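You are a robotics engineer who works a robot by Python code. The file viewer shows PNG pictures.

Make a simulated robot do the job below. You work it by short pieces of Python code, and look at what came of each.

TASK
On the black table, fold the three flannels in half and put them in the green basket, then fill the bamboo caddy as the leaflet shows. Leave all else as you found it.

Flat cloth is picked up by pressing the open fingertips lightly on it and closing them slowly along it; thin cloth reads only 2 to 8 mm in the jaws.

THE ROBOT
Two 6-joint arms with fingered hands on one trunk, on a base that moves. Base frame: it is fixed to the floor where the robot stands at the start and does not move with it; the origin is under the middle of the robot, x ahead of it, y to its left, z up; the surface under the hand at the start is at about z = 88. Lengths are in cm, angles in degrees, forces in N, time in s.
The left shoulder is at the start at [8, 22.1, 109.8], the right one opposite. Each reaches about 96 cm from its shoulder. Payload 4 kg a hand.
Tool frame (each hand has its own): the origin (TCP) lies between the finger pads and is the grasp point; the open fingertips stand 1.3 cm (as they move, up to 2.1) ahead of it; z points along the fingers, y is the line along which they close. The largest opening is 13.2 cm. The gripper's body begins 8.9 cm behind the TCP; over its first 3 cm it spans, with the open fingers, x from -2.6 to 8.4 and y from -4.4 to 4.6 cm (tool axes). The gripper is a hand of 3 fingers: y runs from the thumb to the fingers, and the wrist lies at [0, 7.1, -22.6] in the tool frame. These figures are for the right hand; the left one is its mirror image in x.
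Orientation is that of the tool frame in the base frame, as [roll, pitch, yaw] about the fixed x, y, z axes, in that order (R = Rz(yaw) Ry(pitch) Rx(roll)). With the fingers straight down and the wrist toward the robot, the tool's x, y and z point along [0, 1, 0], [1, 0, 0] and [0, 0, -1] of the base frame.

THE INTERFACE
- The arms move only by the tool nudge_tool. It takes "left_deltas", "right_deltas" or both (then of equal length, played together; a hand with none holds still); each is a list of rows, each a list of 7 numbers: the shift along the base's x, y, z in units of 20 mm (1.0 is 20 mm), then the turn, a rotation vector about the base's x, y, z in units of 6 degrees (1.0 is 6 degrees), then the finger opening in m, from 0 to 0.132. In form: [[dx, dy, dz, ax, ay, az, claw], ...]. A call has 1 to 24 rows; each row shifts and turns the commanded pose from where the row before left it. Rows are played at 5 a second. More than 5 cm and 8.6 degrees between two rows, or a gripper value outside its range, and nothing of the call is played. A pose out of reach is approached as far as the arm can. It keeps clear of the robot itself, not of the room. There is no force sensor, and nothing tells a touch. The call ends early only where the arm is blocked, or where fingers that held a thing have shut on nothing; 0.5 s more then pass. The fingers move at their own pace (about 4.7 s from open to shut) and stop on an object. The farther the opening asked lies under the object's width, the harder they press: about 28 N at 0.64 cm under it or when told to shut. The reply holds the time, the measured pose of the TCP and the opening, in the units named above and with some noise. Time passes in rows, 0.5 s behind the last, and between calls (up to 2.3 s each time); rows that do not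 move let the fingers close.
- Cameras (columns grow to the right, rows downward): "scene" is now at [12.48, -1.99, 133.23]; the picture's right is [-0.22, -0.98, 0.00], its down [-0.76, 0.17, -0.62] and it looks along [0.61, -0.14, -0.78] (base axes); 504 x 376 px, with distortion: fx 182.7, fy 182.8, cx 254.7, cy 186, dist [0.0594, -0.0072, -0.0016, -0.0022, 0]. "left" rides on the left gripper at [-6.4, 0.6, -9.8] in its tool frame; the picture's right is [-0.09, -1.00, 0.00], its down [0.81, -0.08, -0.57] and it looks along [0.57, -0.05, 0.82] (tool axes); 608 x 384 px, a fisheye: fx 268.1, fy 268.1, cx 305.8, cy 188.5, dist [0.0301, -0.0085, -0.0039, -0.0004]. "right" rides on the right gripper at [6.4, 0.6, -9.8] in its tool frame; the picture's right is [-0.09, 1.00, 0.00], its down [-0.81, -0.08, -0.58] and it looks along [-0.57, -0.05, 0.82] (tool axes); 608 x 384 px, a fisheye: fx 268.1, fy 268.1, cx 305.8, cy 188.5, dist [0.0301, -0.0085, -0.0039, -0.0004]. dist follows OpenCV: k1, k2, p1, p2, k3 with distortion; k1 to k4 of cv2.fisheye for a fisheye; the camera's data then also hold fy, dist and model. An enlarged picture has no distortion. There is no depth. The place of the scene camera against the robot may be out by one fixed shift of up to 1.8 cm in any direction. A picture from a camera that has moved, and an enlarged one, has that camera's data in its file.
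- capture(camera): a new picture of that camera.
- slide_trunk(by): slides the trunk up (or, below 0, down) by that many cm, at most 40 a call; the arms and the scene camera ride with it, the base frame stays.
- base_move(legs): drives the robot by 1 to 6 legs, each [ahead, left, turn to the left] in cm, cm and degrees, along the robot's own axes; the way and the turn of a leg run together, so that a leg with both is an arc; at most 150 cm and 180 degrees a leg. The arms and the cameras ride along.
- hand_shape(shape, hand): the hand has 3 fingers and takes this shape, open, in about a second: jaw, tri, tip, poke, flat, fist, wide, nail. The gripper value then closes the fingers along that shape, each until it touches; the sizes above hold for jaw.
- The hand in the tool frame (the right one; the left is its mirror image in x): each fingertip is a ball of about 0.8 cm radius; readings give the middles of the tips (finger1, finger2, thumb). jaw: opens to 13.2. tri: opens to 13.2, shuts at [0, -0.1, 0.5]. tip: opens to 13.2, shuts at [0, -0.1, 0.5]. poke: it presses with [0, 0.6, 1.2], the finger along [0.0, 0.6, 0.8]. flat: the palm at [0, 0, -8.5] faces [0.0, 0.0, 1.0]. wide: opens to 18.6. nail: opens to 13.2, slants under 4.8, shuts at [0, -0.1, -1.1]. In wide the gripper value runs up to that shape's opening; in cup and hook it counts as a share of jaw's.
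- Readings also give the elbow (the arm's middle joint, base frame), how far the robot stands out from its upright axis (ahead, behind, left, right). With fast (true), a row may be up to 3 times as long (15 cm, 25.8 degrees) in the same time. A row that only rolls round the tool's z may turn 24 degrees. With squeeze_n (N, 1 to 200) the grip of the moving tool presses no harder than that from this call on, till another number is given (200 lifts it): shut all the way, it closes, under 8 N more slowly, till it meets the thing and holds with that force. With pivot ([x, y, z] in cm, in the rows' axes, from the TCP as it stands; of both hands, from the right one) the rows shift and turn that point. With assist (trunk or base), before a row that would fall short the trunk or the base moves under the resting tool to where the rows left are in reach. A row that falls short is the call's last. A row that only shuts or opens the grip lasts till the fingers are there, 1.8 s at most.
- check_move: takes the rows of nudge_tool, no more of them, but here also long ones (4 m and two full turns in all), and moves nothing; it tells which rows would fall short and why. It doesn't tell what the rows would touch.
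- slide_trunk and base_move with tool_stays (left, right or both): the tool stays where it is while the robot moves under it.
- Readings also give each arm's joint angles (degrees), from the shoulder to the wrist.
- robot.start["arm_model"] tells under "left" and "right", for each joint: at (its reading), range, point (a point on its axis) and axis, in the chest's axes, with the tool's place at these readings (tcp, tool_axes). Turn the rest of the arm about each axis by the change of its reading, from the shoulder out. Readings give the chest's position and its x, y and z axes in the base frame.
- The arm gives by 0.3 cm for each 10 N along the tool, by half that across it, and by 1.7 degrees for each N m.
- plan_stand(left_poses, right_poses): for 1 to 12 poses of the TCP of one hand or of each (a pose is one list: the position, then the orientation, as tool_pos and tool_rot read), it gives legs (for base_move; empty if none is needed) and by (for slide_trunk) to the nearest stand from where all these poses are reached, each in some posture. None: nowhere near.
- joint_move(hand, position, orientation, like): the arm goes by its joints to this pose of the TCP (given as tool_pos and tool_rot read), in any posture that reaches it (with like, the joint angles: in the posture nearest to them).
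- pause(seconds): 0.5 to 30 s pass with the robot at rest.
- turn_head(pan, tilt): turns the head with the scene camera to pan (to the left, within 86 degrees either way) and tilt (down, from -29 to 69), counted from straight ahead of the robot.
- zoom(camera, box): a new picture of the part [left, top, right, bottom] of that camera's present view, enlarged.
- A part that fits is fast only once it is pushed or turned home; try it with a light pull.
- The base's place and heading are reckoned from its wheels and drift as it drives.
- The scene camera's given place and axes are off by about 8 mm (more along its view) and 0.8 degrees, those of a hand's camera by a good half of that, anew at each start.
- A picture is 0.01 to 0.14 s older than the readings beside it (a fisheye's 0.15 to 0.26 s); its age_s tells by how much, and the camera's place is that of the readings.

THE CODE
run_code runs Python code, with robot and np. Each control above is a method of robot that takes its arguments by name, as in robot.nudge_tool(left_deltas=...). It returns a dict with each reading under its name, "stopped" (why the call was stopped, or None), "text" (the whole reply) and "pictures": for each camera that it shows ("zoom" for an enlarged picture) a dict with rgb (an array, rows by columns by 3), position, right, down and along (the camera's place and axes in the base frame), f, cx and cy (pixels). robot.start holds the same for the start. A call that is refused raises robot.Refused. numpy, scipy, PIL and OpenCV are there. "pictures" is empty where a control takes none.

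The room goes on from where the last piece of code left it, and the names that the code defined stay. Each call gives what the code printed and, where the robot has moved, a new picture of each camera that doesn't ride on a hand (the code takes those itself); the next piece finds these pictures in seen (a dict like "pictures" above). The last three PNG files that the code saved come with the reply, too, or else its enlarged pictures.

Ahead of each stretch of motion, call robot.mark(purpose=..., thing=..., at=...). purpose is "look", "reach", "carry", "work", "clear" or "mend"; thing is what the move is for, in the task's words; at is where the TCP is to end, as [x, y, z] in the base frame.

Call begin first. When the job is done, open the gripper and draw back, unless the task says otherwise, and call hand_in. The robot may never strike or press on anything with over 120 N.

Request:
begin()

```text
The code runs in /workdir/runs/start0.
time: 0.0
left_tool_pos: [57.36, 40.08, 52.18]
left_tool_rot: [152.9, -9.5, 92.3]
left_opening: 13.18
left_shape: jaw
left_fingertips: [[-1.18, 7.45, 0.57], [1.21, 7.41, 0.5], [-0.03, -7.51, 0.41]]
left_joint angles: [17.2, 14.4, 0.0, 83.5, -12.8, -107.6, -16.7]
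left_elbow: [20.4, 25.9, 74.4]
right_tool_pos: [25.75, -22.2, 115.22]
right_tool_rot: [-179.9, 0.0, 90.0]
right_opening: 13.18
right_shape: jaw
right_fingertips: [[1.22, 7.43, 0.41], [-1.18, 7.44, 0.53], [0.0, -7.46, 0.38]]
right_joint angles: [0.4, 78.5, 0.0, 130.1, 0.3, 111.5, -0.2]
right_elbow: [45.5, -22.3, 106.0]
trunk travel left (down, up): [-35.0, 49.0]
robot x, y, heading: [-0.3, 0.12, 0.0]
stands out: [65.0, 29.0, 42.0, 29.0]
chest position: [0.3, 0.04, 109.75]
chest axes: [[1.0, 0.0, -0.0028], [0.0, 1.0, -0.0003], [0.0028, 0.0003, 1.0]]
head pan, tilt: [-12.6, 51.5]
at 0 s; pictures: scene
```

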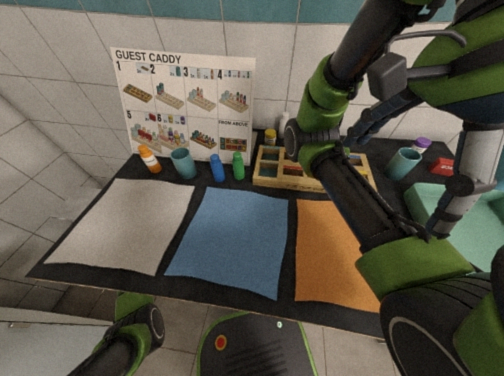

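```python
import pprint
from PIL import Image
s=robot.start
print(s.keys())
print(s['text'][-1500:])
pprint.pprint(s['arm_model'])
p=s['pictures']['scene']
print({k:v for k,v in p.items() if k!='rgb'})
r=robot.zoom(camera='scene',box=[100,35,270,175])
print({k:v for k,v in r['pictures']['zoom'].items() if k!='rgb'}, r['pictures']['zoom']['rgb'].shape)
Image.fromarray(r['pictures']['zoom']['rgb']).save('a.png')
for c in ['left','right']:
    r=robot.capture(camera=c)
    Image.fromarray(r['pictures'][c]['rgb']).save(c+'.png')
    print({k:v for k,v in r['pictures'][c].items() if k!='rgb'})
```

```text
dict_keys(['stopped', 'text', 'time', 'left_tool_pos', 'left_tool_rot', 'left_opening', 'left_shape', 'left_fingertips', 'left_joint angles', 'left_elbow', 'right_tool_pos', 'right_tool_rot', 'right_opening', 'right_shape', 'right_fingertips', 'right_joint angles', 'right_elbow', 'trunk travel left (down, up)', 'robot x, y, heading', 'stands out', 'chest position', 'chest axes', 'head pan, tilt', 'pictures', 'arm_model'])
time: 0.0
left_tool_pos: [57.36, 40.08, 52.18]
left_tool_rot: [152.9, -9.5, 92.3]
left_opening: 13.18
left_shape: jaw
left_fingertips: [[-1.18, 7.45, 0.57], [1.21, 7.41, 0.5], [-0.03, -7.51, 0.41]]
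left_joint angles: [17.2, 14.4, 0.0, 83.5, -12.8, -107.6, -16.7]
left_elbow: [20.4, 25.9, 74.4]
right_tool_pos: [25.75, -22.2, 115.22]
right_tool_rot: [-179.9, 0.0, 90.0]
right_opening: 13.18
right_shape: jaw
right_fingertips: [[1.22, 7.43, 0.41], [-1.18, 7.44, 0.53], [0.0, -7.46, 0.38]]
right_joint angles: [0.4, 78.5, 0.0, 130.1, 0.3, 111.5, -0.2]
right_elbow: [45.5, -22.3, 106.0]
trunk travel left (down, up): [-35.0, 49.0]
robot x, y, heading: [-0.3, 0.12, 0.0]
stands out: [65.0, 29.0, 42.0, 29.0]
chest position: [0.3, 0.04, 109.75]
chest axes: [[1.0, 0.0, -0.0028], [0.0, 1.0, -0.0003], [0.0028, 0.0003, 1.0]]
head pan, tilt: [-12.6, 51.5]
{'left': {'at': [17.17, 14.44, 0.0, 83.45, -12.8, -107.59, -16.67],
          'axis': [[-0.0028, -0.0003, 1.0],
                   [0.2952, -0.9554, 0.0005],
                   [0.0, 0.0, 0.0],
                   [0.2952, -0.9554, 0.0005],
                   [-0.946, -0.2923, -0.1401],
                   [0.3176, -0.9226, -0.2189],
                   [0.2237, -0.1515, 0.9628]],
          'point': [[7.67, 22.04, 10.4],
                    [7.7, 22.05, 0.04],
                    [10.41, 22.88, -10.84],
                    [20.24, 25.9, -35.29],
                    [31.1, 29.26, -37.51],
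                    [53.11, 36.06, -34.25],
                    [51.54, 37.12, -40.99]],
          'range': [[-107.0, 107.0],
                    [-66.0, 124.0],
                    [0.0, 0.0],
                    [2.0, 147.0],
                    [-164.0, 164.0],
                    [-115.0, 115.0],
                    [-172.0, 172.0]],
          'slides': [False, False, False, False, False, False, False],
          'tcp': [57.07, 40.05, -57.22],
          'tool_axes': [[-0.0399, 0.9856, 0.1643],
                        [0.8898, -0.0398, 0.4547],
                        [0.4546, 0.1644, -0.8754]]},
 'right': {'at': [0.37, 78.49, 0.0, 130.07, 0.26, 111.48, -0.19],
           'axis': [[0.0028, 0.0003, -1.0],
                    [-0.0064, -1.0, -0.0003],
                    [0.0, 0.0, 0.0],
                    [-0.0064, -1.0, -0.0003],
                    [-0.4805, 0.0028, 0.877],
                    [-0.0024, -1.0, 0.0019],
                    [-0.6401, 0.0001, -0.7683]],
           'point': [[7.67, -22.12, 10.39],
                     [7.7, -22.12, 0.03],
                     [18.73, -22.19, -2.19],
                     [45.21, -22.36, -3.63],
                     [43.28, -22.35, 7.79],
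                     [32.1, -22.29, 28.19],
                     [27.62, -22.28, 22.81]],
           'range': [[-107.0, 107.0],
                     [-66.0, 124.0],
                     [0.0, 0.0],
                     [2.0, 147.0],
                     [-164.0, 164.0],
                     [-115.0, 115.0],
                     [-172.0, 172.0]],
           'slides': [False, False, False, False, False, False, False],
           'tcp': [25.11, -22.28, 5.6],
           'tool_axes': [[-0.0002, 1.0, 0.0003],
                         [1.0, 0.0002, 0.0035],
                         [0.0035, 0.0003, -1.0]]}}
{'position': array([ 12.48,  -1.99, 133.23]), 'right': array([-2.184e-01, -9.759e-01,  9.000e-04]), 'down': array([-0.7649,  0.1706, -0.6211]), 'along': array([ 0.6059, -0.1364, -0.7837]), 'f': 182.7, 'cx': 254.7, 'cy': 186.0, 'fy': 182.8, 'dist': array([ 0.0594, -0.0072, -0.0016, -0.0022,  0.    ]), 'model': 'radial', 'age_s': 0.041}
{'position': array([ 12.48,  -1.99, 133.23]), 'right': array([-2.184e-01, -9.759e-01,  9.000e-04]), 'down': array([-0.7649,  0.1706, -0.6211]), 'along': array([ 0.6059, -0.1364, -0.7837]), 'f': 509.7, 'cx': 437.7, 'cy': 405.3, 'age_s': 0.041} (376, 504, 3)
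{'position': array([53.67, 32.14, 60.08]), 'right': array([-0.8858, -0.0538, -0.4609]), 'down': array([-0.3576,  0.712 ,  0.6043]), 'along': array([ 0.2956,  0.7001, -0.6499]), 'f': 268.1, 'cx': 305.8, 'cy': 188.5, 'fy': 268.1, 'dist': array([ 0.0301, -0.0085, -0.0039, -0.0004]), 'model': 'fisheye', 'age_s': 0.234}
{'position': array([ 26.38, -15.71, 124.95]), 'right': array([ 0.9958, -0.0911, -0.0043]), 'down': array([-0.072 , -0.8136,  0.5769]), 'along': array([-0.056 , -0.5742, -0.8168]), 'f': 268.1, 'cx': 305.8, 'cy': 188.5, 'fy': 268.1, 'dist': array([ 0.0301, -0.0085, -0.0039, -0.0004]), 'model': 'fisheye', 'age_s': 0.22}
at 0 s; pictures: a.png, left.png, right.png
```

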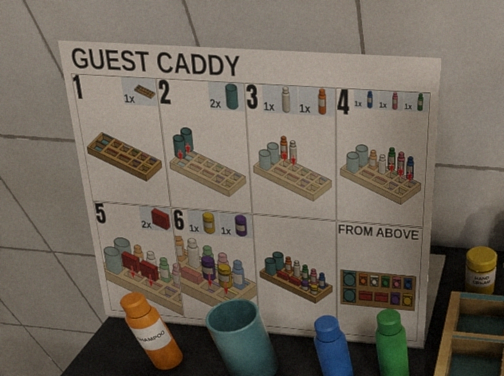

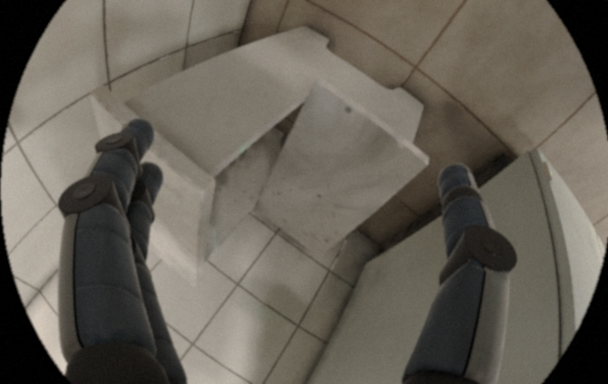

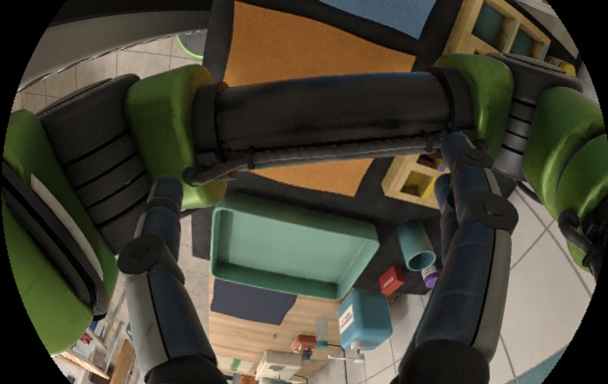

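```python
def zz(box,name,cam='scene',sc=2):
    r=robot.zoom(camera=cam,box=box)
    p=r['pictures']['zoom']
    im=Image.fromarray(p['rgb']); im=im.resize((im.width*sc,im.height*sc),Image.LANCZOS); im.save(name)
    return p
zz([110,55,190,115],'a.png');zz([180,55,260,115],'b.png');zz([185,105,260,161],'c.png')
```

```text
at 0 s; pictures: a.png, b.png, c.png
```

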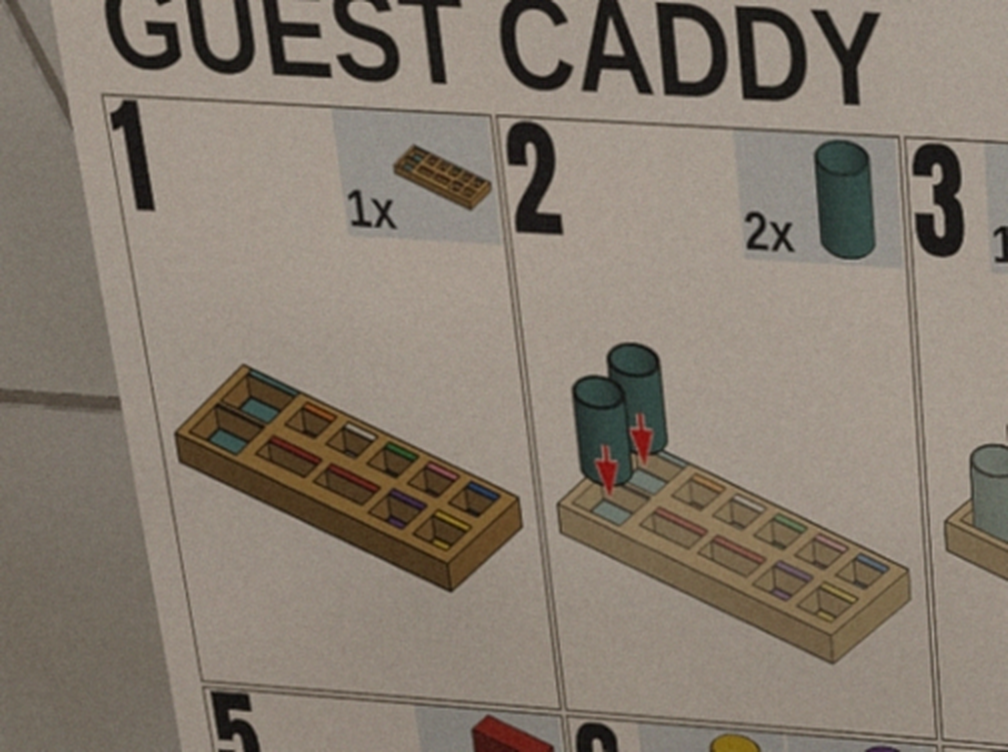

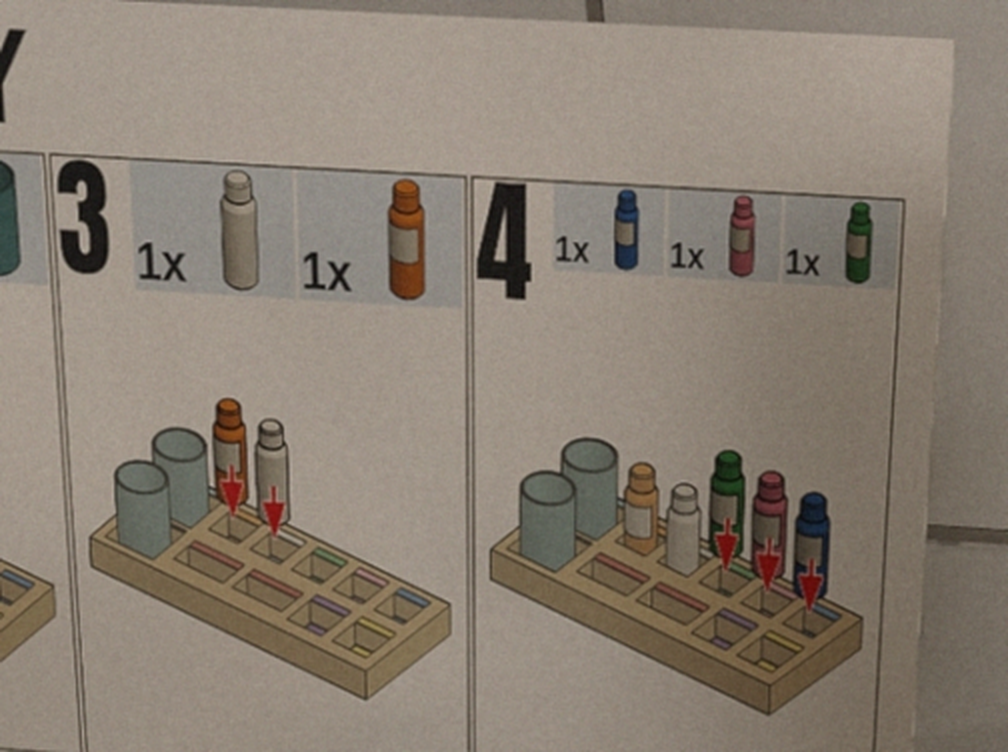

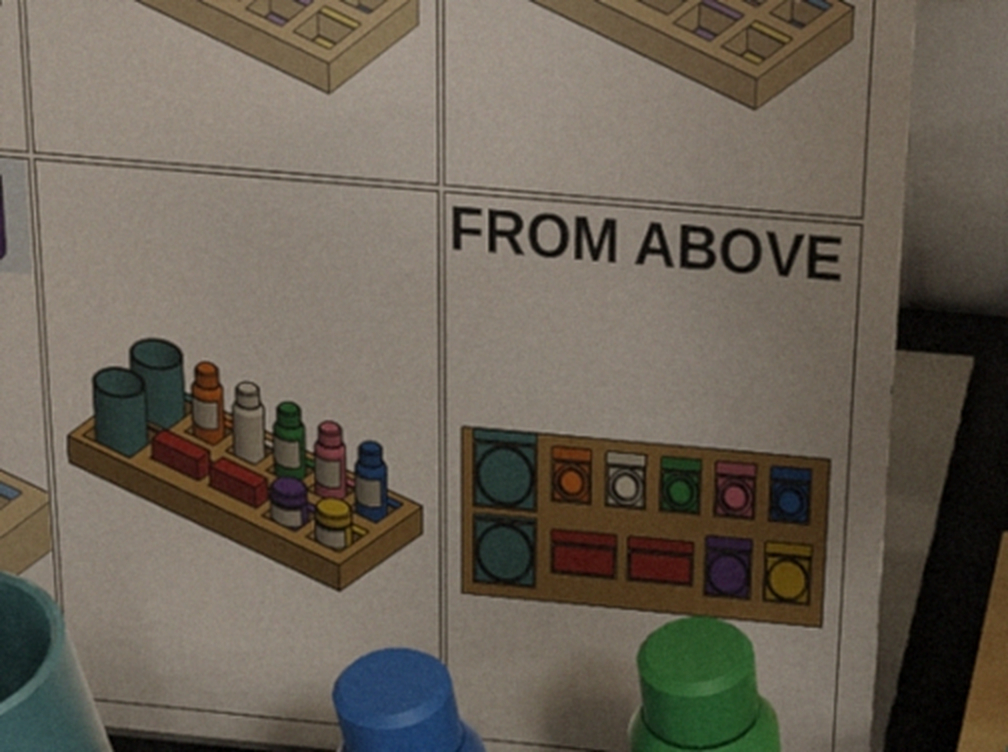

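```python
zz([115,103,195,163],'a.png');zz([240,105,390,217],'b.png');zz([360,110,504,218],'c.png')
```

```text
at 0 s; pictures: a.png, b.png, c.png
```

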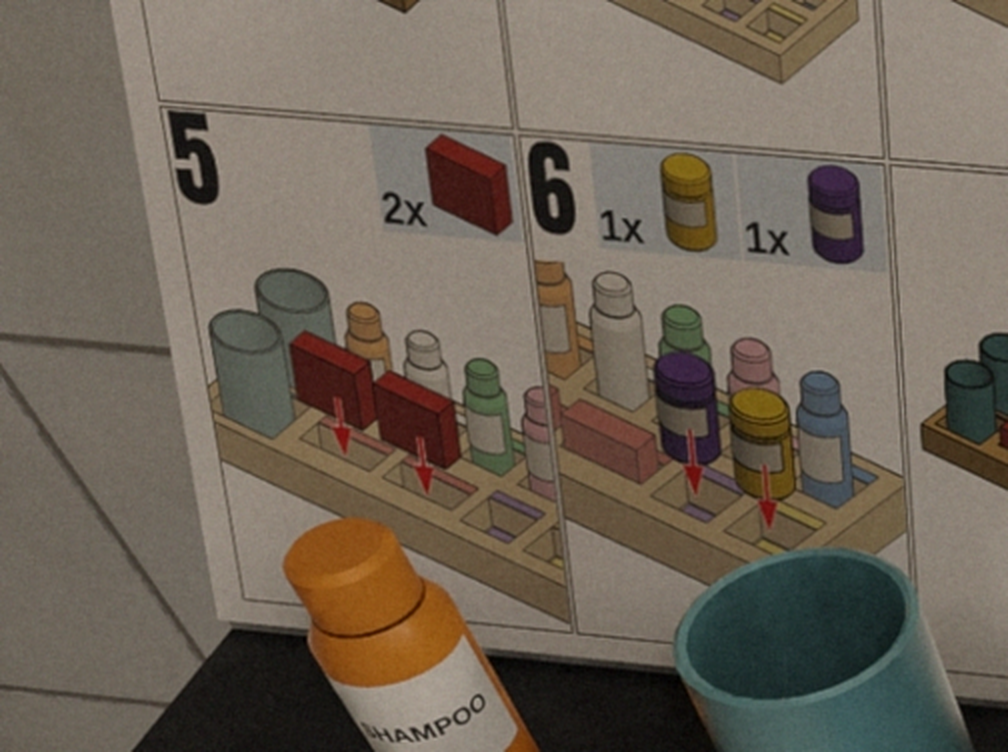

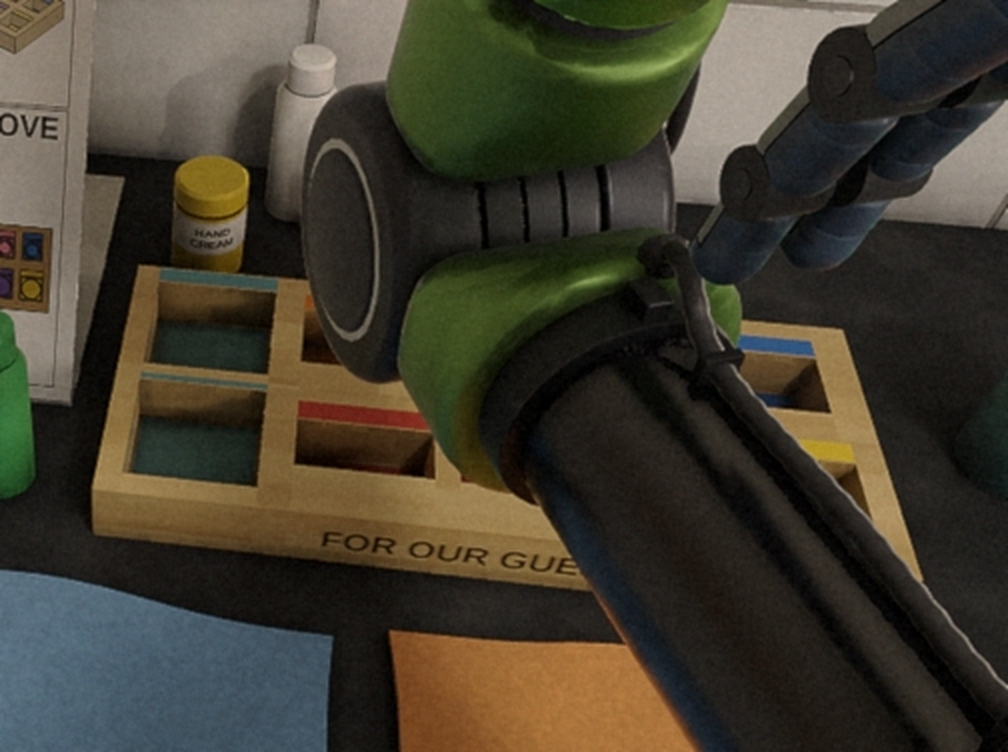

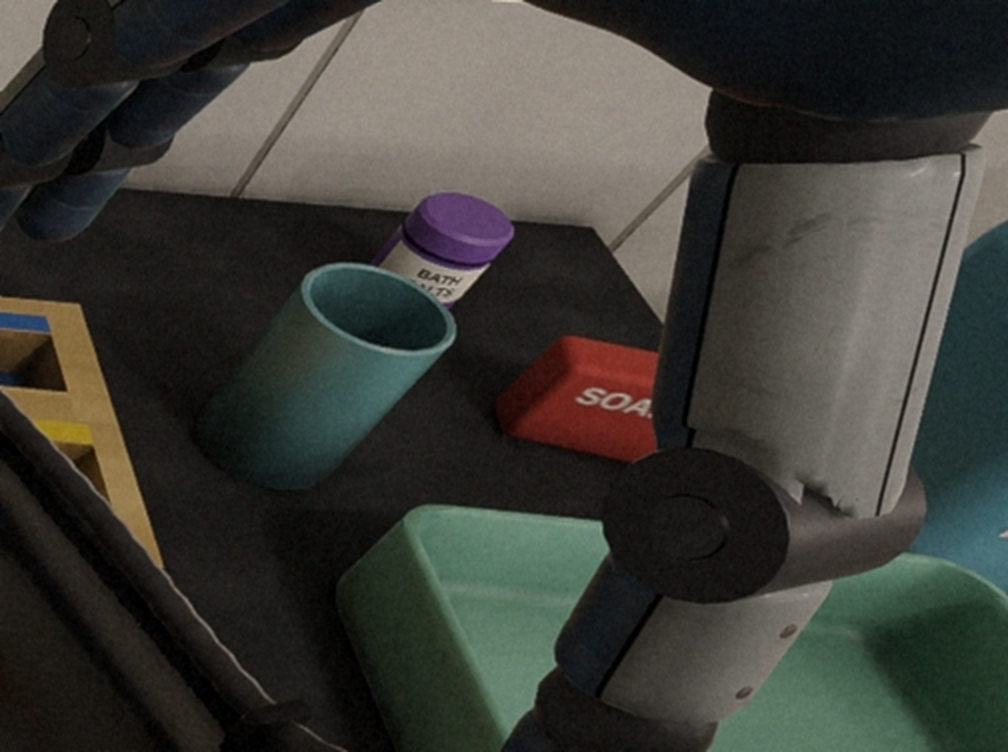

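```python
import cv2
from scipy.spatial.transform import Rotation as Rot
np.set_printoptions(precision=2,suppress=True)
def proj(p,P):
    P=np.atleast_2d(np.array(P,float)); d=P-p['position']
    X=d@p['right'];Y=d@p['down'];Z=d@p['along']
    f=p['f'];fy=p.get('fy',f)
    m=p.get('model',None)
    if m=='fisheye':
        r=np.hypot(X,Y); th=np.arctan2(r,Z);k=p['dist']
        td=th*(1+k[0]*th**2+k[1]*th**4+k[2]*th**6+k[3]*th**8)
        s=td/np.maximum(r,1e-9); u=X*s;v=Y*s
        bad=th>1.5
    else:
        u=X/Z;v=Y/Z; bad=(Z<=0)|(u*u+v*v>4.5)
        if m=='radial':
            k1,k2,p1,p2,k3=p['dist'];r2=u*u+v*v;s=1+k1*r2+k2*r2**2+k3*r2**3
            u,v=u*s+2*p1*u*v+p2*(r2+2*u*u), v*s+p1*(r2+2*v*v)+2*p2*u*v
    o=np.stack([u*f+p['cx'],v*fy+p['cy']],1); o[bad]=-1e4
    return o
def ray(p,uv):
    uv=np.array(uv,float).reshape(-1,1,2)
    K=np.array([[p['f'],0,p['cx']],[0,p.get('fy',p['f']),p['cy']],[0,0,1]])
    m=p.get('model',None)
    if m=='fisheye':
        x=(uv[:,0,0]-p['cx'])/p['f'];y=(uv[:,0,1]-p['cy'])/p['fy'];td=np.hypot(x,y);th=td.copy();k=p['dist']
        for i in range(30): th=td/(1+k[0]*th**2+k[1]*th**4+k[2]*th**6+k[3]*th**8)
        d=np.stack([np.sin(th)*x/td,np.sin(th)*y/td,np.cos(th)],1)
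    else:
        if m=='radial': n=cv2.undistortPointsIter(uv,K,np.array(p['dist']),None,None,(3,100,1e-9)).reshape(-1,2)
        else: n=(uv.reshape(-1,2)-[p['cx'],p['cy']])/p['f']
        d=np.c_[n,np.ones(len(n))]
    D=d[:,0:1]*p['right']+d[:,1:2]*p['down']+d[:,2:3]*p['along']
    return D/np.linalg.norm(D,axis=1,keepdims=True)
def onz(p,uv,z):
    D=ray(p,uv); t=(z-p['position'][2])/D[:,2]
    return np.squeeze(p['position']+D*t[:,None])
def ortho(p,z,xr,yr,res=8,grid=10,name=None):
    xs=np.arange(xr[1],xr[0],-1/res);ys=np.arange(yr[1],yr[0],-1/res)
    Y,X=np.meshgrid(ys,xs)
    uv=proj(p,np.c_[X.ravel(),Y.ravel(),np.full(X.size,z)]).reshape(X.shape+(2,)).astype(np.float32)
    im=cv2.remap(p['rgb'],uv[...,0],uv[...,1],cv2.INTER_CUBIC)
    im=(255*(im/255.)**0.75).astype(np.uint8)
    if grid:
        o=im.copy()
        for x in np.arange(np.ceil(xr[0]/grid)*grid,xr[1],grid):
            v=int(round((xr[1]-x)*res));cv2.line(o,(0,v),(im.shape[1],v),(255,255,0),1)
        for y in np.arange(np.ceil(yr[0]/grid)*grid,yr[1],grid):
            u=int(round((yr[1]-y)*res));cv2.line(o,(u,0),(u,im.shape[0]),(255,255,0),1)
        im=cv2.addWeighted(im,.7,o,.3,0)
        for x in np.arange(np.ceil(xr[0]/grid)*grid,xr[1],grid):
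            cv2.putText(im,'%g'%x,(2,int((xr[1]-x)*res)-2),0,.4,(255,255,0),1)
        for y in np.arange(np.ceil(yr[0]/grid)*grid,yr[1],grid):
            cv2.putText(im,'%g'%y,(int((yr[1]-y)*res)+2,12),0,.4,(255,255,0),1)
    if name: Image.fromarray(im).save(name)
    return im
S0=robot.capture(camera='scene')['pictures']['scene']
R0=robot.capture(camera='right')['pictures']['right']
ortho(S0,88,(10,85),(-85,60),name='a.png');ortho(R0,88,(10,85),(-95,30),name='b.png')
Image.fromarray(S0['rgb']).resize((1260,940),Image.LANCZOS).save('c.png')
```

```text
at 0 s; pictures: a.png, b.png, c.png
```

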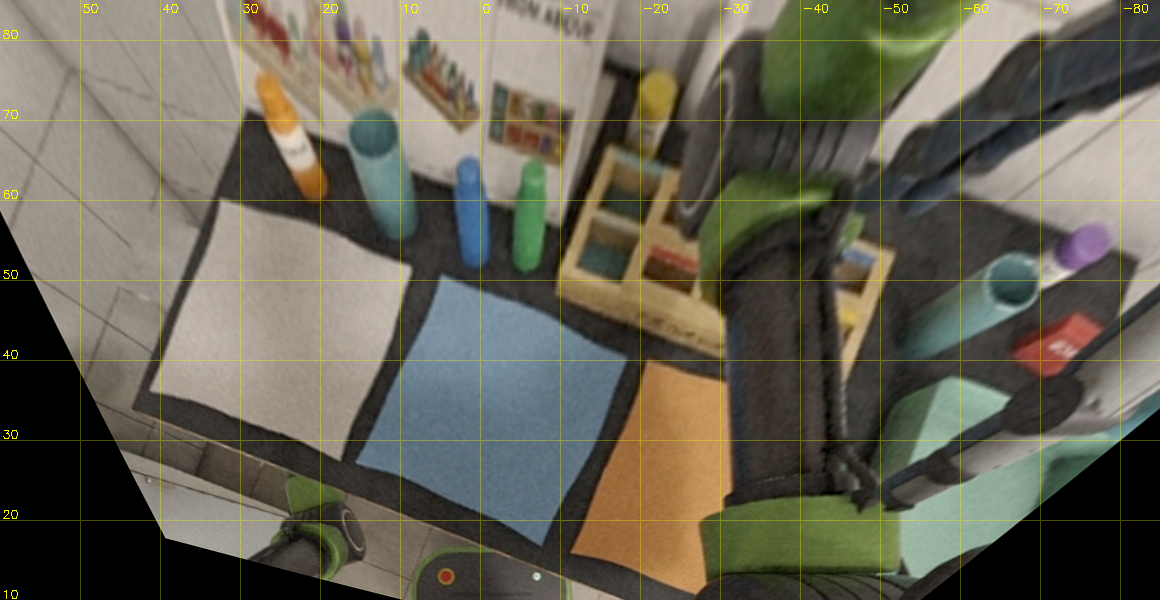

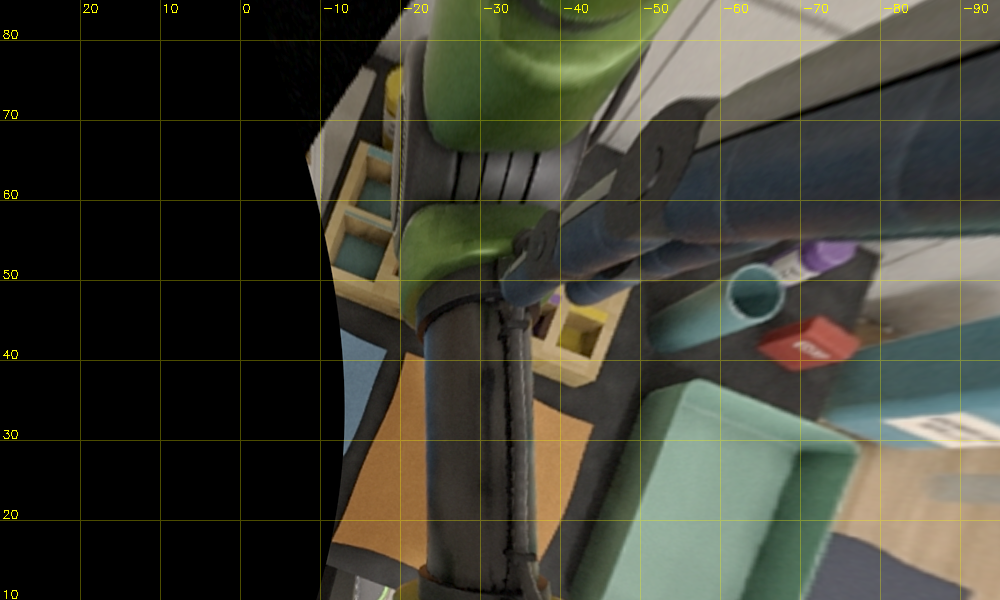

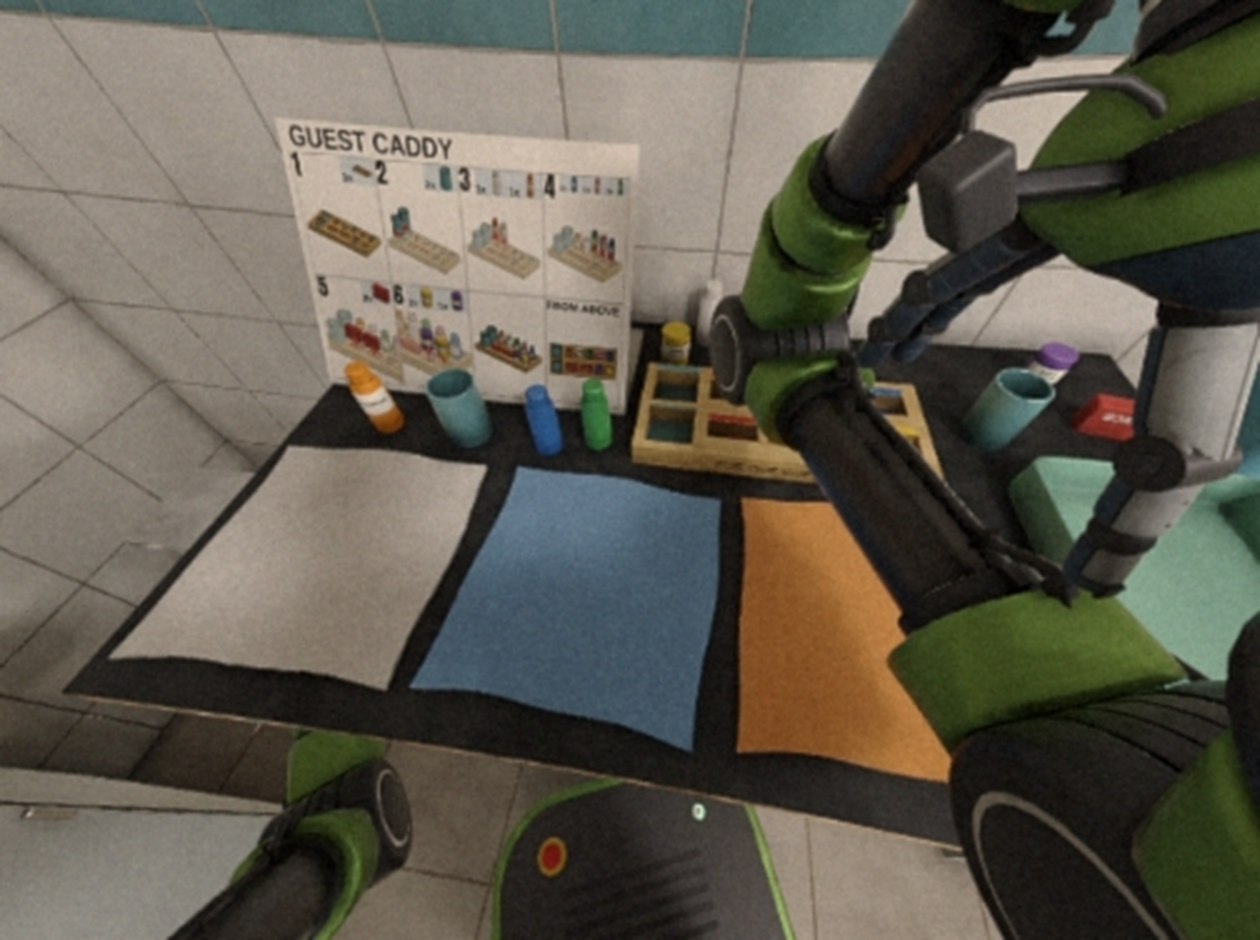

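```python
AM=robot.start['arm_model']
def fk(side,q,full=False):
    m=AM[side]; R=np.eye(3); t=np.zeros(3); pts=[]
    for i in range(7):
        p=np.array(m['point'][i]); pts.append(R@p+t)
        a=np.array(m['axis'][i],float)
        if np.linalg.norm(a)<.5: continue
        a/=np.linalg.norm(a)
        Ri=Rot.from_rotvec(a*np.radians(q[i]-m['at'][i])).as_matrix()
        t=R@(p-Ri@p)+t; R=R@Ri
    P=R@np.array(m['tcp'])+t; A=R@np.array(m['tool_axes']).T
    return (P,A,np.array(pts)) if full else (P,A)
for sd in ['left','right']:
    P,A,pts=fk(sd,[0]*7,True); print(sd,P,'\n',A,'\n',pts)
robot.mark(purpose='look',thing='room left of the table',at=[57.4,40.1,52.2])
r=robot.turn_head(pan=70,tilt=60)
print(r['text'])
SL=r['pictures'].get('scene') or robot.capture(camera='scene')['pictures']['scene']
Image.fromarray(SL['rgb']).resize((1008,752),Image.LANCZOS).save('c.png')
```

```text
left [ 17.05  22.08 -93.47] 
 [[ 0.    0.76  0.64]
 [ 1.   -0.    0.  ]
 [ 0.    0.65 -0.76]] 
 [[  7.67  22.04  10.4 ]
 [  7.7   22.05   0.04]
 [  7.73  22.05 -11.2 ]
 [ 11.6   22.06 -37.44]
 [  7.84  22.07 -48.4 ]
 [  7.91  22.07 -71.67]
 [  7.92  22.08 -78.67]]
right [ 17.05 -22.09 -93.48] 
 [[-0.    0.76  0.64]
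 [ 1.   -0.    0.  ]
 [ 0.    0.64 -0.76]] 
 [[  7.67 -22.12  10.39]
 [  7.7  -22.12   0.03]
 [  7.73 -22.12 -11.22]
 [ 11.6  -22.11 -37.46]
 [  7.83 -22.11 -48.41]
 [  7.9  -22.11 -71.67]
 [  7.92 -22.09 -78.67]]
time: 2.0
left_tool_pos: [57.32, 40.12, 52.19]
left_tool_rot: [152.9, -9.4, 92.3]
left_opening: 13.18
left_shape: jaw
left_fingertips: [[-1.18, 7.45, 0.57], [1.21, 7.41, 0.5], [-0.03, -7.51, 0.41]]
left_joint angles: [17.2, 14.5, 0.0, 83.5, -12.8, -107.7, -16.8]
left_elbow: [20.4, 25.9, 74.4]
right_tool_pos: [25.75, -22.24, 115.18]
right_tool_rot: [-179.8, 0.0, 90.0]
right_opening: 13.18
right_shape: jaw
right_fingertips: [[1.22, 7.43, 0.41], [-1.18, 7.44, 0.53], [0.0, -7.46, 0.38]]
right_joint angles: [0.4, 78.4, 0.0, 130.1, 0.3, 111.5, -0.2]
right_elbow: [45.5, -22.4, 105.9]
trunk travel left (down, up): [-35.0, 49.0]
robot x, y, heading: [-0.3, 0.12, 0.0]
stands out: [65.0, 29.0, 42.0, 29.0]
chest position: [0.3, 0.04, 109.75]
chest axes: [[1.0, 0.0, -0.0027], [0.0, 1.0, -0.0004], [0.0027, 0.0004, 1.0]]
head pan, tilt: [69.9, 60.0]
at 2 s; pictures: scene, c.png
```

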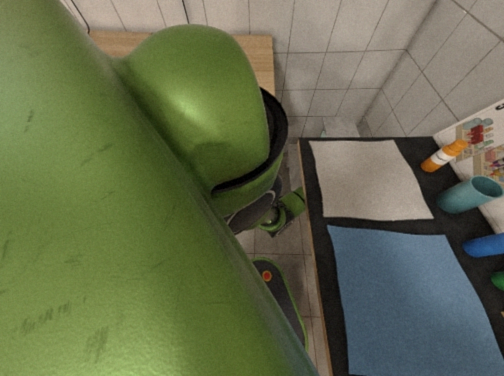

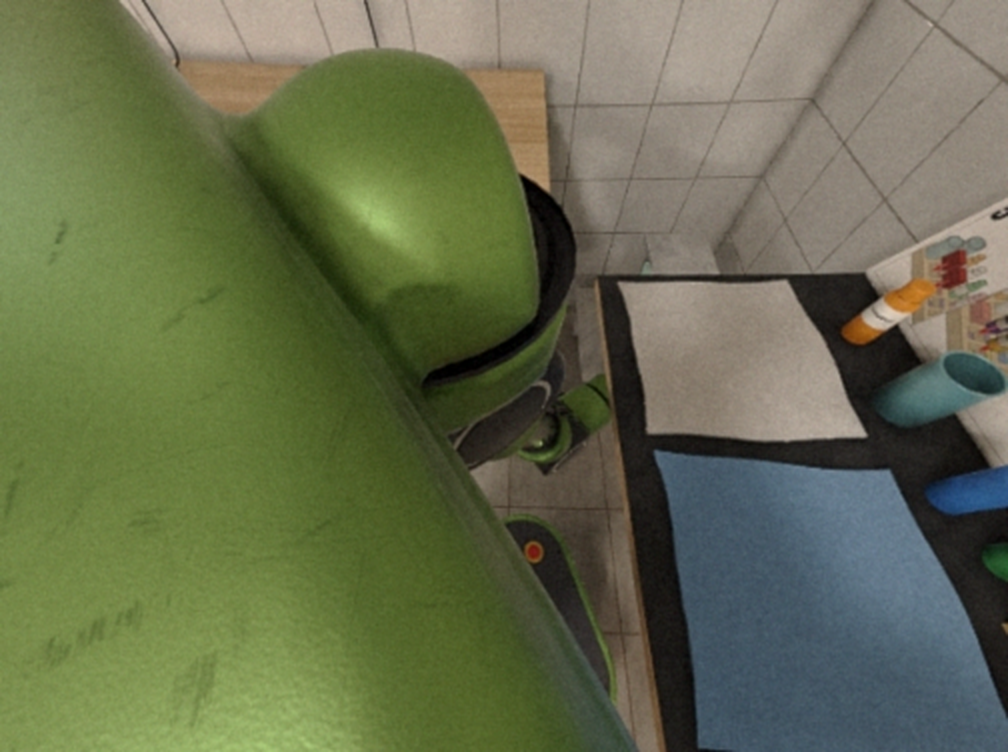

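```python
TH=np.radians(-20.0)
def T(P):  # base -> table
    P=np.array(P,float); c,s=np.cos(TH),np.sin(TH); o=P.copy()
    o[...,0]=P[...,0]*c+P[...,1]*s; o[...,1]=-P[...,0]*s+P[...,1]*c; return o
def B(P):
    P=np.array(P,float); c,s=np.cos(TH),np.sin(TH); o=P.copy()
    o[...,0]=P[...,0]*c-P[...,1]*s; o[...,1]=P[...,0]*s+P[...,1]*c; return o
def tcam(p):
    q=dict(p)
    for k in ['position','right','down','along']: q[k]=T(p[k])
    return q
L0=robot.capture(camera='left')['pictures']['left']
print(T(onz(S0,[[113,321],[0,307],[0,320]],0)))
for z in (80,90):print(T(onz(SL,[[272,36],[90,31],[274,88]],z)))
print(T(onz(SL,[[363,116],[275,116],[299,138]],0)))
ortho(tcam(L0),0,(-60,100),(-20,130),res=5,name='a.png')
ortho(tcam(SL),88,(0,90),(-30,70),res=8,name='b.png')
ortho(tcam(R0),88,(-80,90),(-160,20),res=5,name='c.png');
```

```text
[[  9.82  82.67   0.  ]
 [ 10.09 148.86   0.  ]
 [  4.71 143.02   0.  ]]
[[ 13.39 139.62  80.  ]
 [-89.32 139.99  80.  ]
 [ 12.11  91.46  80.  ]]
[[ 11.42 114.53  90.  ]
 [-71.52 114.83  90.  ]
 [ 10.39  75.65  90.  ]]
[[115.15 168.32   0.  ]
 [ 24.53 170.47   0.  ]
 [ 46.15 139.06   0.  ]]
at 2 s; pictures: a.png, b.png, c.png
```

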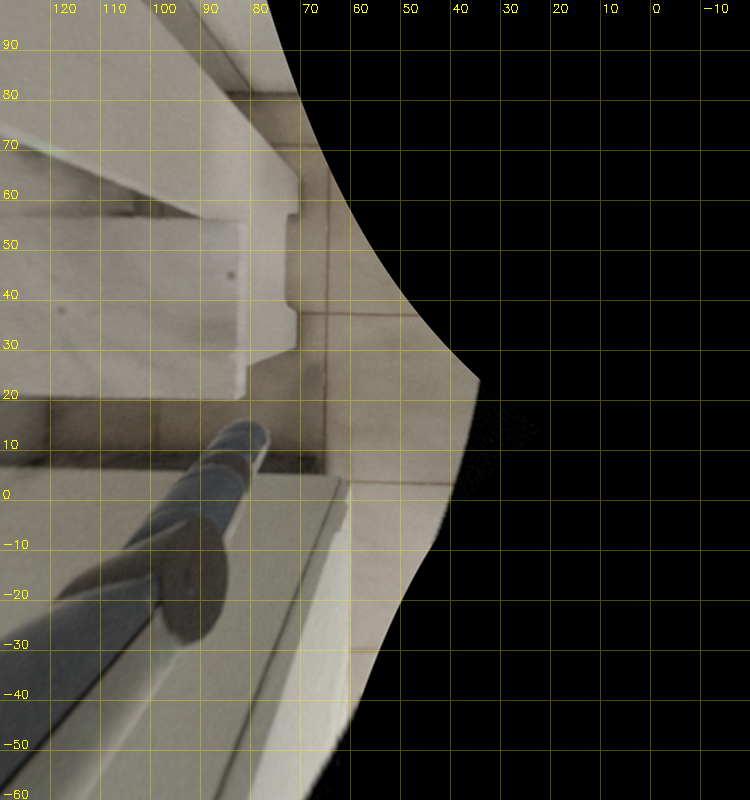

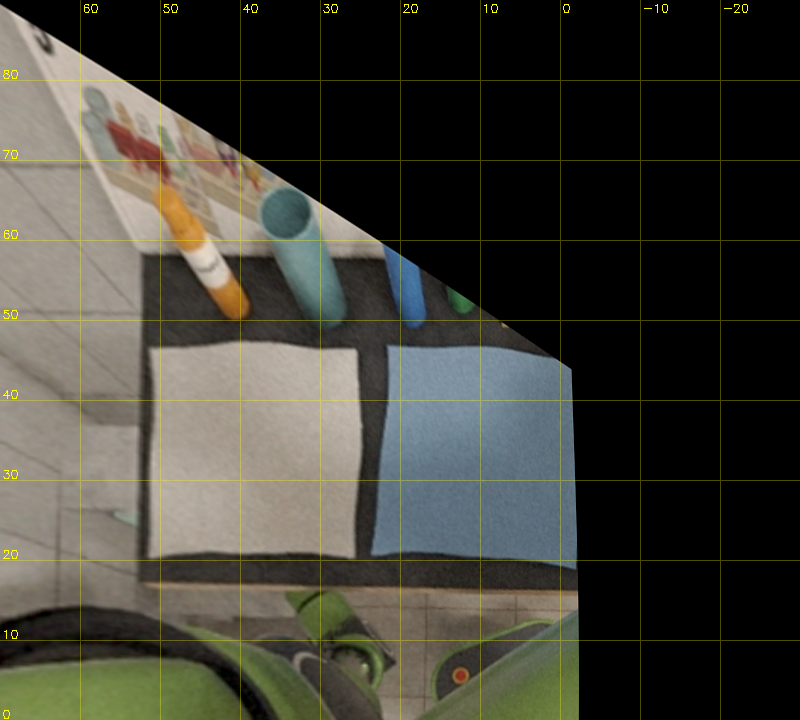

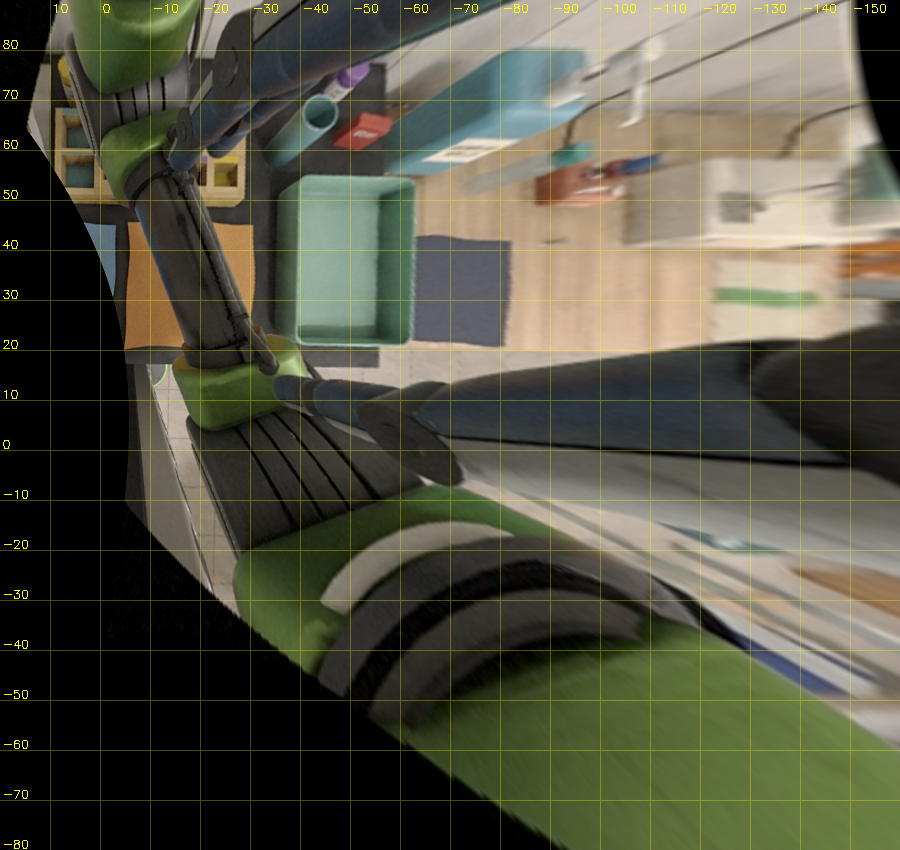

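```python
from scipy.optimize import least_squares
IDX=[0,1,3,4,5,6]
def lim(side): return np.array(AM[side]['range'])[IDX]
def ik(side,P,A,q0,free=False):
    # P,A in chest axes
    def full(x): q=np.zeros(7); q[IDX]=x; return q
    def f(x):
        p,a=fk(side,full(x)); return np.r_[p-P,20*Rot.from_matrix(a@A.T).as_rotvec()]
    L=lim(side); x0=np.array(q0,float)[IDX]
    if free: s=least_squares(f,x0,method='lm',max_nfev=200)
    else: s=least_squares(f,np.clip(x0,L[:,0]+.1,L[:,1]-.1),bounds=(L[:,0],L[:,1]),max_nfev=60)
    return full(s.x),np.linalg.norm(s.fun)
def ik_all(side,P,A):
    out=[]
    for q5,q6,q7 in [(0,-80,0),(0,80,0),(60,-80,90),(-60,-80,-90),(60,-80,-90),(-60,-80,90),(120,80,90),(-120,80,-90),(120,80,-90),(-120,80,90)]:
        q,e=ik(side,P,A,[0,20,0,80,q5,q6,q7])
        if e<.05 and not any(np.abs(q-o).max()<2 for o in out): out.append(q)
    return out
def Rz(d): return Rot.from_euler('z',d,degrees=True).as_matrix()
def Ry(d): return Rot.from_euler('y',d,degrees=True).as_matrix()
def Rx(d): return Rot.from_euler('x',d,degrees=True).as_matrix()
D0=np.array([[0,1,0],[1,0,0],[0,0,-1.]]).T
def down(psi): return Rz(psi)@D0   # psi: heading of tool y
for H in (135,145):
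  for side,P,psi in [('left',(42,0,88.5),90),('right',(62,0,88.5),90),('right',(62,0,88.5),-90),('left',(62,0,88.5),-90),('right',(42,0,88.5),-90),('left',(62,0,88.5),90)]:
    P=np.array(P,float)-[0,0,H]
    print(H,side,P,psi,[ (q.round(0).tolist(),(fk(side,q,True)[2][3]+[0,0,H]).round(0).tolist()) for q in ik_all(side,P,down(psi))])
```

```text
135 left [ 42.    0.  -46.5] 90 [([-24.0, 3.0, 0.0, 116.0, 37.0, -98.0, 126.0], [13.0, 20.0, 98.0]), ([-24.0, 3.0, 0.0, 116.0, -143.0, 98.0, -54.0], [13.0, 20.0, 98.0])]
135 right [ 62.    0.  -46.5] 90 []
135 right [ 62.    0.  -46.5] -90 [([-15.0, 31.0, 0.0, 76.0, 38.0, -93.0, 112.0], [29.0, -16.0, 105.0]), ([-15.0, 31.0, 0.0, 76.0, -142.0, 93.0, -67.0], [29.0, -16.0, 105.0])]
135 left [ 62.    0.  -46.5] -90 []
135 right [ 42.    0.  -46.5] -90 [([-24.0, 3.0, 0.0, 116.0, 37.0, -98.0, 126.0], [13.0, -20.0, 98.0]), ([-24.0, 3.0, 0.0, 116.0, -143.0, 98.0, -54.0], [13.0, -20.0, 98.0])]
135 left [ 62.    0.  -46.5] 90 [([-15.0, 31.0, 0.0, 76.0, 38.0, -93.0, 112.0], [29.0, 16.0, 105.0]), ([-15.0, 31.0, 0.0, 76.0, -142.0, 93.0, -68.0], [29.0, 16.0, 105.0])]
145 left [ 42.    0.  -56.5] 90 [([-24.0, -1.0, 0.0, 103.0, 36.0, -85.0, 116.0], [11.0, 21.0, 107.0]), ([-24.0, -1.0, 0.0, 103.0, -144.0, 85.0, -64.0], [11.0, 21.0, 107.0])]
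145 right [ 62.    0.  -56.5] 90 [([-28.0, 43.0, 0.0, 37.0, -35.0, -100.0, -62.0], [33.0, -9.0, 120.0]), ([-28.0, 43.0, 0.0, 37.0, 145.0, 100.0, 118.0], [33.0, -9.0, 120.0])]
145 right [ 62.    0.  -56.5] -90 [([-16.0, 30.0, 0.0, 60.0, 39.0, -81.0, 102.0], [29.0, -16.0, 115.0]), ([-16.0, 30.0, 0.0, 60.0, -141.0, 81.0, -78.0], [29.0, -16.0, 115.0])]
145 left [ 62.    0.  -56.5] -90 [([-28.0, 43.0, 0.0, 37.0, -35.0, -100.0, -62.0], [33.0, 9.0, 120.0]), ([-28.0, 43.0, 0.0, 37.0, 145.0, 100.0, 118.0], [33.0, 9.0, 120.0])]
145 right [ 42.    0.  -56.5] -90 [([-24.0, -1.0, 0.0, 103.0, 36.0, -85.0, 116.0], [11.0, -21.0, 107.0]), ([-24.0, -1.0, 0.0, 103.0, -144.0, 85.0, -64.0], [11.0, -21.0, 107.0])]
145 left [ 62.    0.  -56.5] 90 [([-15.0, 30.0, 0.0, 61.0, 39.0, -81.0, 102.0], [29.0, 16.0, 114.0]), ([-15.0, 30.0, 0.0, 61.0, -141.0, 81.0, -78.0], [29.0, 16.0, 114.0])]
at 2 s; pictures: none, as the robot has not moved
```

```python
from scipy.spatial.transform import Slerp
from scipy.interpolate import PchipInterpolator
ST=dict(r)
def upd(r):
    global ST
    for k,v in r.items():
        if k!='pictures': ST[k]=v
    return r
def RTB(): return Rz(np.degrees(TH))
def pose(side):  # table frame
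    return T(ST[side+'_tool_pos']), RTB().T@Rot.from_euler('xyz',ST[side+'_tool_rot'],degrees=True).as_matrix()
def chest():
    return T(ST['chest position']), RTB().T@np.array(ST['chest axes']).T
def show(r=None):
    if r is not None and r.get('stopped'): print('STOPPED',r['stopped']); print(r['text'][:600])
    for sd in ('left','right'):
        P,A=pose(sd); print(sd,P,'y',A[:,1],'z',A[:,2],'open',ST[sd+'_opening'],'q',np.round(ST[sd+'_joint angles']).astype(int).tolist())
    b=ST['robot x, y, heading']; print('base',T(b[:2]),round(b[2]-np.degrees(TH),1),'H',ST['chest position'][2],'t',ST['time'])
GRIP={'left':13.2,'right':13.2}
def sample(side,wps,start=None):
    # wps: list of (n_rows,P,A,open_cm); smooth through the waypoints
    P0,A0=start if start is not None else pose(side)
    ts=[0];Ps=[P0];As=[A0];Gs=[GRIP[side]]
    for n,P,A,g in wps:
        ts.append(ts[-1]+n);Ps.append(Ps[-1] if P is None else np.array(P,float));As.append(As[-1] if A is None else A);Gs.append(Gs[-1] if g is None else g)
    t=np.arange(ts[-1]+1)
    P=PchipInterpolator(ts,np.array(Ps))(t)
    A=Slerp(ts,Rot.from_matrix(np.array(As)))(t).as_matrix()
    G=np.interp(t,ts,Gs)
    return P,A,G
def torows(P,A,G):
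    rows=[]
    for i in range(1,len(P)):
        d=B(P[i]-P[i-1]); w=B(Rot.from_matrix(A[i]@A[i-1].T).as_rotvec(degrees=True))
        assert np.linalg.norm(d)<4.99,('step',i,np.linalg.norm(d)); assert np.linalg.norm(w)<8.55,('turn',i,np.linalg.norm(w))
        rows.append([*(d/2).tolist(),*(w/6).tolist(),float(min(G[i],13.2)/100)])
    return rows
def track(side,P,A,ch=None,q0=None):
    c,C=ch if ch is not None else chest(); q=np.array(ST[side+'_joint angles'] if q0 is None else q0,float); out=[]
    for p,a in zip(P,A):
        q,e=ik(side,C.T@(p-c),C.T@a,q,free=True); out.append(q)
    return np.array(out)
def margin(side,Q):
    L=lim(side); Q=np.atleast_2d(Q)[:,IDX]; return np.minimum(Q-L[:,0],L[:,1]-Q).min(0)
def go(left=None,right=None,dry=False,**kw):
    rows={};Gend={}
    for sd,w in (('left',left),('right',right)):
        if w is None: continue
        P,A,G=sample(sd,w) if isinstance(w,list) else w
        rows[sd+'_deltas']=torows(P,A,G);Gend[sd]=G[-1]
        if dry:
            Q=track(sd,P,A); print(sd,'margins',margin(sd,Q).round(0),'end',Q[-1].round(0),'maxstep',np.abs(np.diff(Q,axis=0)).max().round(0))
    n=len(list(rows.values())[0])
    if dry:
        if n>24:
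            k=int(np.ceil(n/24)); rr={}
            for key,R_ in rows.items():
                o=[]
                for i in range(0,n,k):
                    c=np.array(R_[i:i+k]); w=Rot.identity()
                    for x in c: w=Rot.from_rotvec(x[3:6]*6,degrees=True)*w
                    o.append([*c[:,:3].sum(0).tolist(),*(w.as_rotvec(degrees=True)/6).tolist(),float(c[-1,6])])
                rr[key]=o
            rows=rr
        print(robot.check_move(**rows)['text']); return
    k=int(np.ceil(n/24)); m=int(np.ceil(n/k))
    for i in range(0,n,m):
        r=upd(robot.nudge_tool(**{a:b[i:i+m] for a,b in rows.items()},**kw))
        for sd in Gend: GRIP[sd]=rows[sd+'_deltas'][i:i+m][-1][6]*100
        if r['stopped']: break
    show(r); return r
def mark(p,thing,at): robot.mark(purpose=p,thing=thing,at=[round(float(x),1) for x in B(at)])
def cap(c): return tcam(robot.capture(camera=c)['pictures'][c])
def save(p,name,sc=2,gam=.8):
    im=Image.fromarray((255*(p['rgb']/255.)**gam).astype(np.uint8)); im.resize((int(im.width*sc),int(im.height*sc)),Image.LANCZOS).save(name)
show()
c,C=chest()
P0,A0=pose('left'); off=T([-24,0,0])
P,A,G=sample('left',[(12,T([19,36,64]),Ry(-15)@down(85),8)],start=(P0+off,A0))
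Q=track('left',P,A,(c+off,C)); print(Q.round(0))
for q in Q[::3]:
    p,a,pts=fk('left',q,True); print((pts[[3,5]]@C.T+c+off).round(0).tolist(),(C@p+c+off).round(0))
```

```text
left [40.14 57.31 52.19] y [0.85 0.27 0.45] z [ 0.37  0.31 -0.88] open 13.18 q [17, 14, 0, 84, -13, -108, -17]
right [ 31.8  -12.09 115.18] y [ 0.94  0.34 -0.  ] z [-0. -0. -1.] open 13.18 q [0, 78, 0, 130, 0, 112, 0]
base [-0.32  0.01] 20.0 H 109.75 t 2.0
[[  17.   15.    0.   83.  -13. -107.  -17.]
 [  18.   14.    0.   86.  -10. -112.  -13.]
 [  19.   14.    0.   88.   -6. -116.   -9.]
 [  20.   13.    0.   91.   -2. -120.   -4.]
 [  21.   12.    0.   93.    2. -124.    1.]
 [  23.   12.    0.   96.    7. -127.    7.]
 [  24.   11.    0.   98.   12. -130.   13.]
 [  26.   10.    0.  101.   17. -133.   19.]
 [  27.   10.    0.  103.   23. -135.   26.]
 [  29.    9.    0.  106.   29. -137.   33.]
 [  31.    8.    0.  108.   35. -138.   41.]
 [  33.    7.    0.  110.   41. -138.   48.]
 [  35.    6.    0.  113.   47. -138.   56.]]
[[-12.0, 23.0, 74.0], [15.0, 44.0, 75.0]] [18. 49. 52.]
[[-13.0, 23.0, 74.0], [13.0, 45.0, 79.0]] [15. 47. 55.]
[[-15.0, 23.0, 74.0], [9.0, 46.0, 82.0]] [12. 45. 58.]
[[-16.0, 22.0, 73.0], [5.0, 47.0, 84.0]] [ 9. 43. 61.]
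[[-18.0, 21.0, 73.0], [0.0, 47.0, 86.0]] [ 6. 40. 64.]
at 2 s; pictures: none, as the robot has not moved
```

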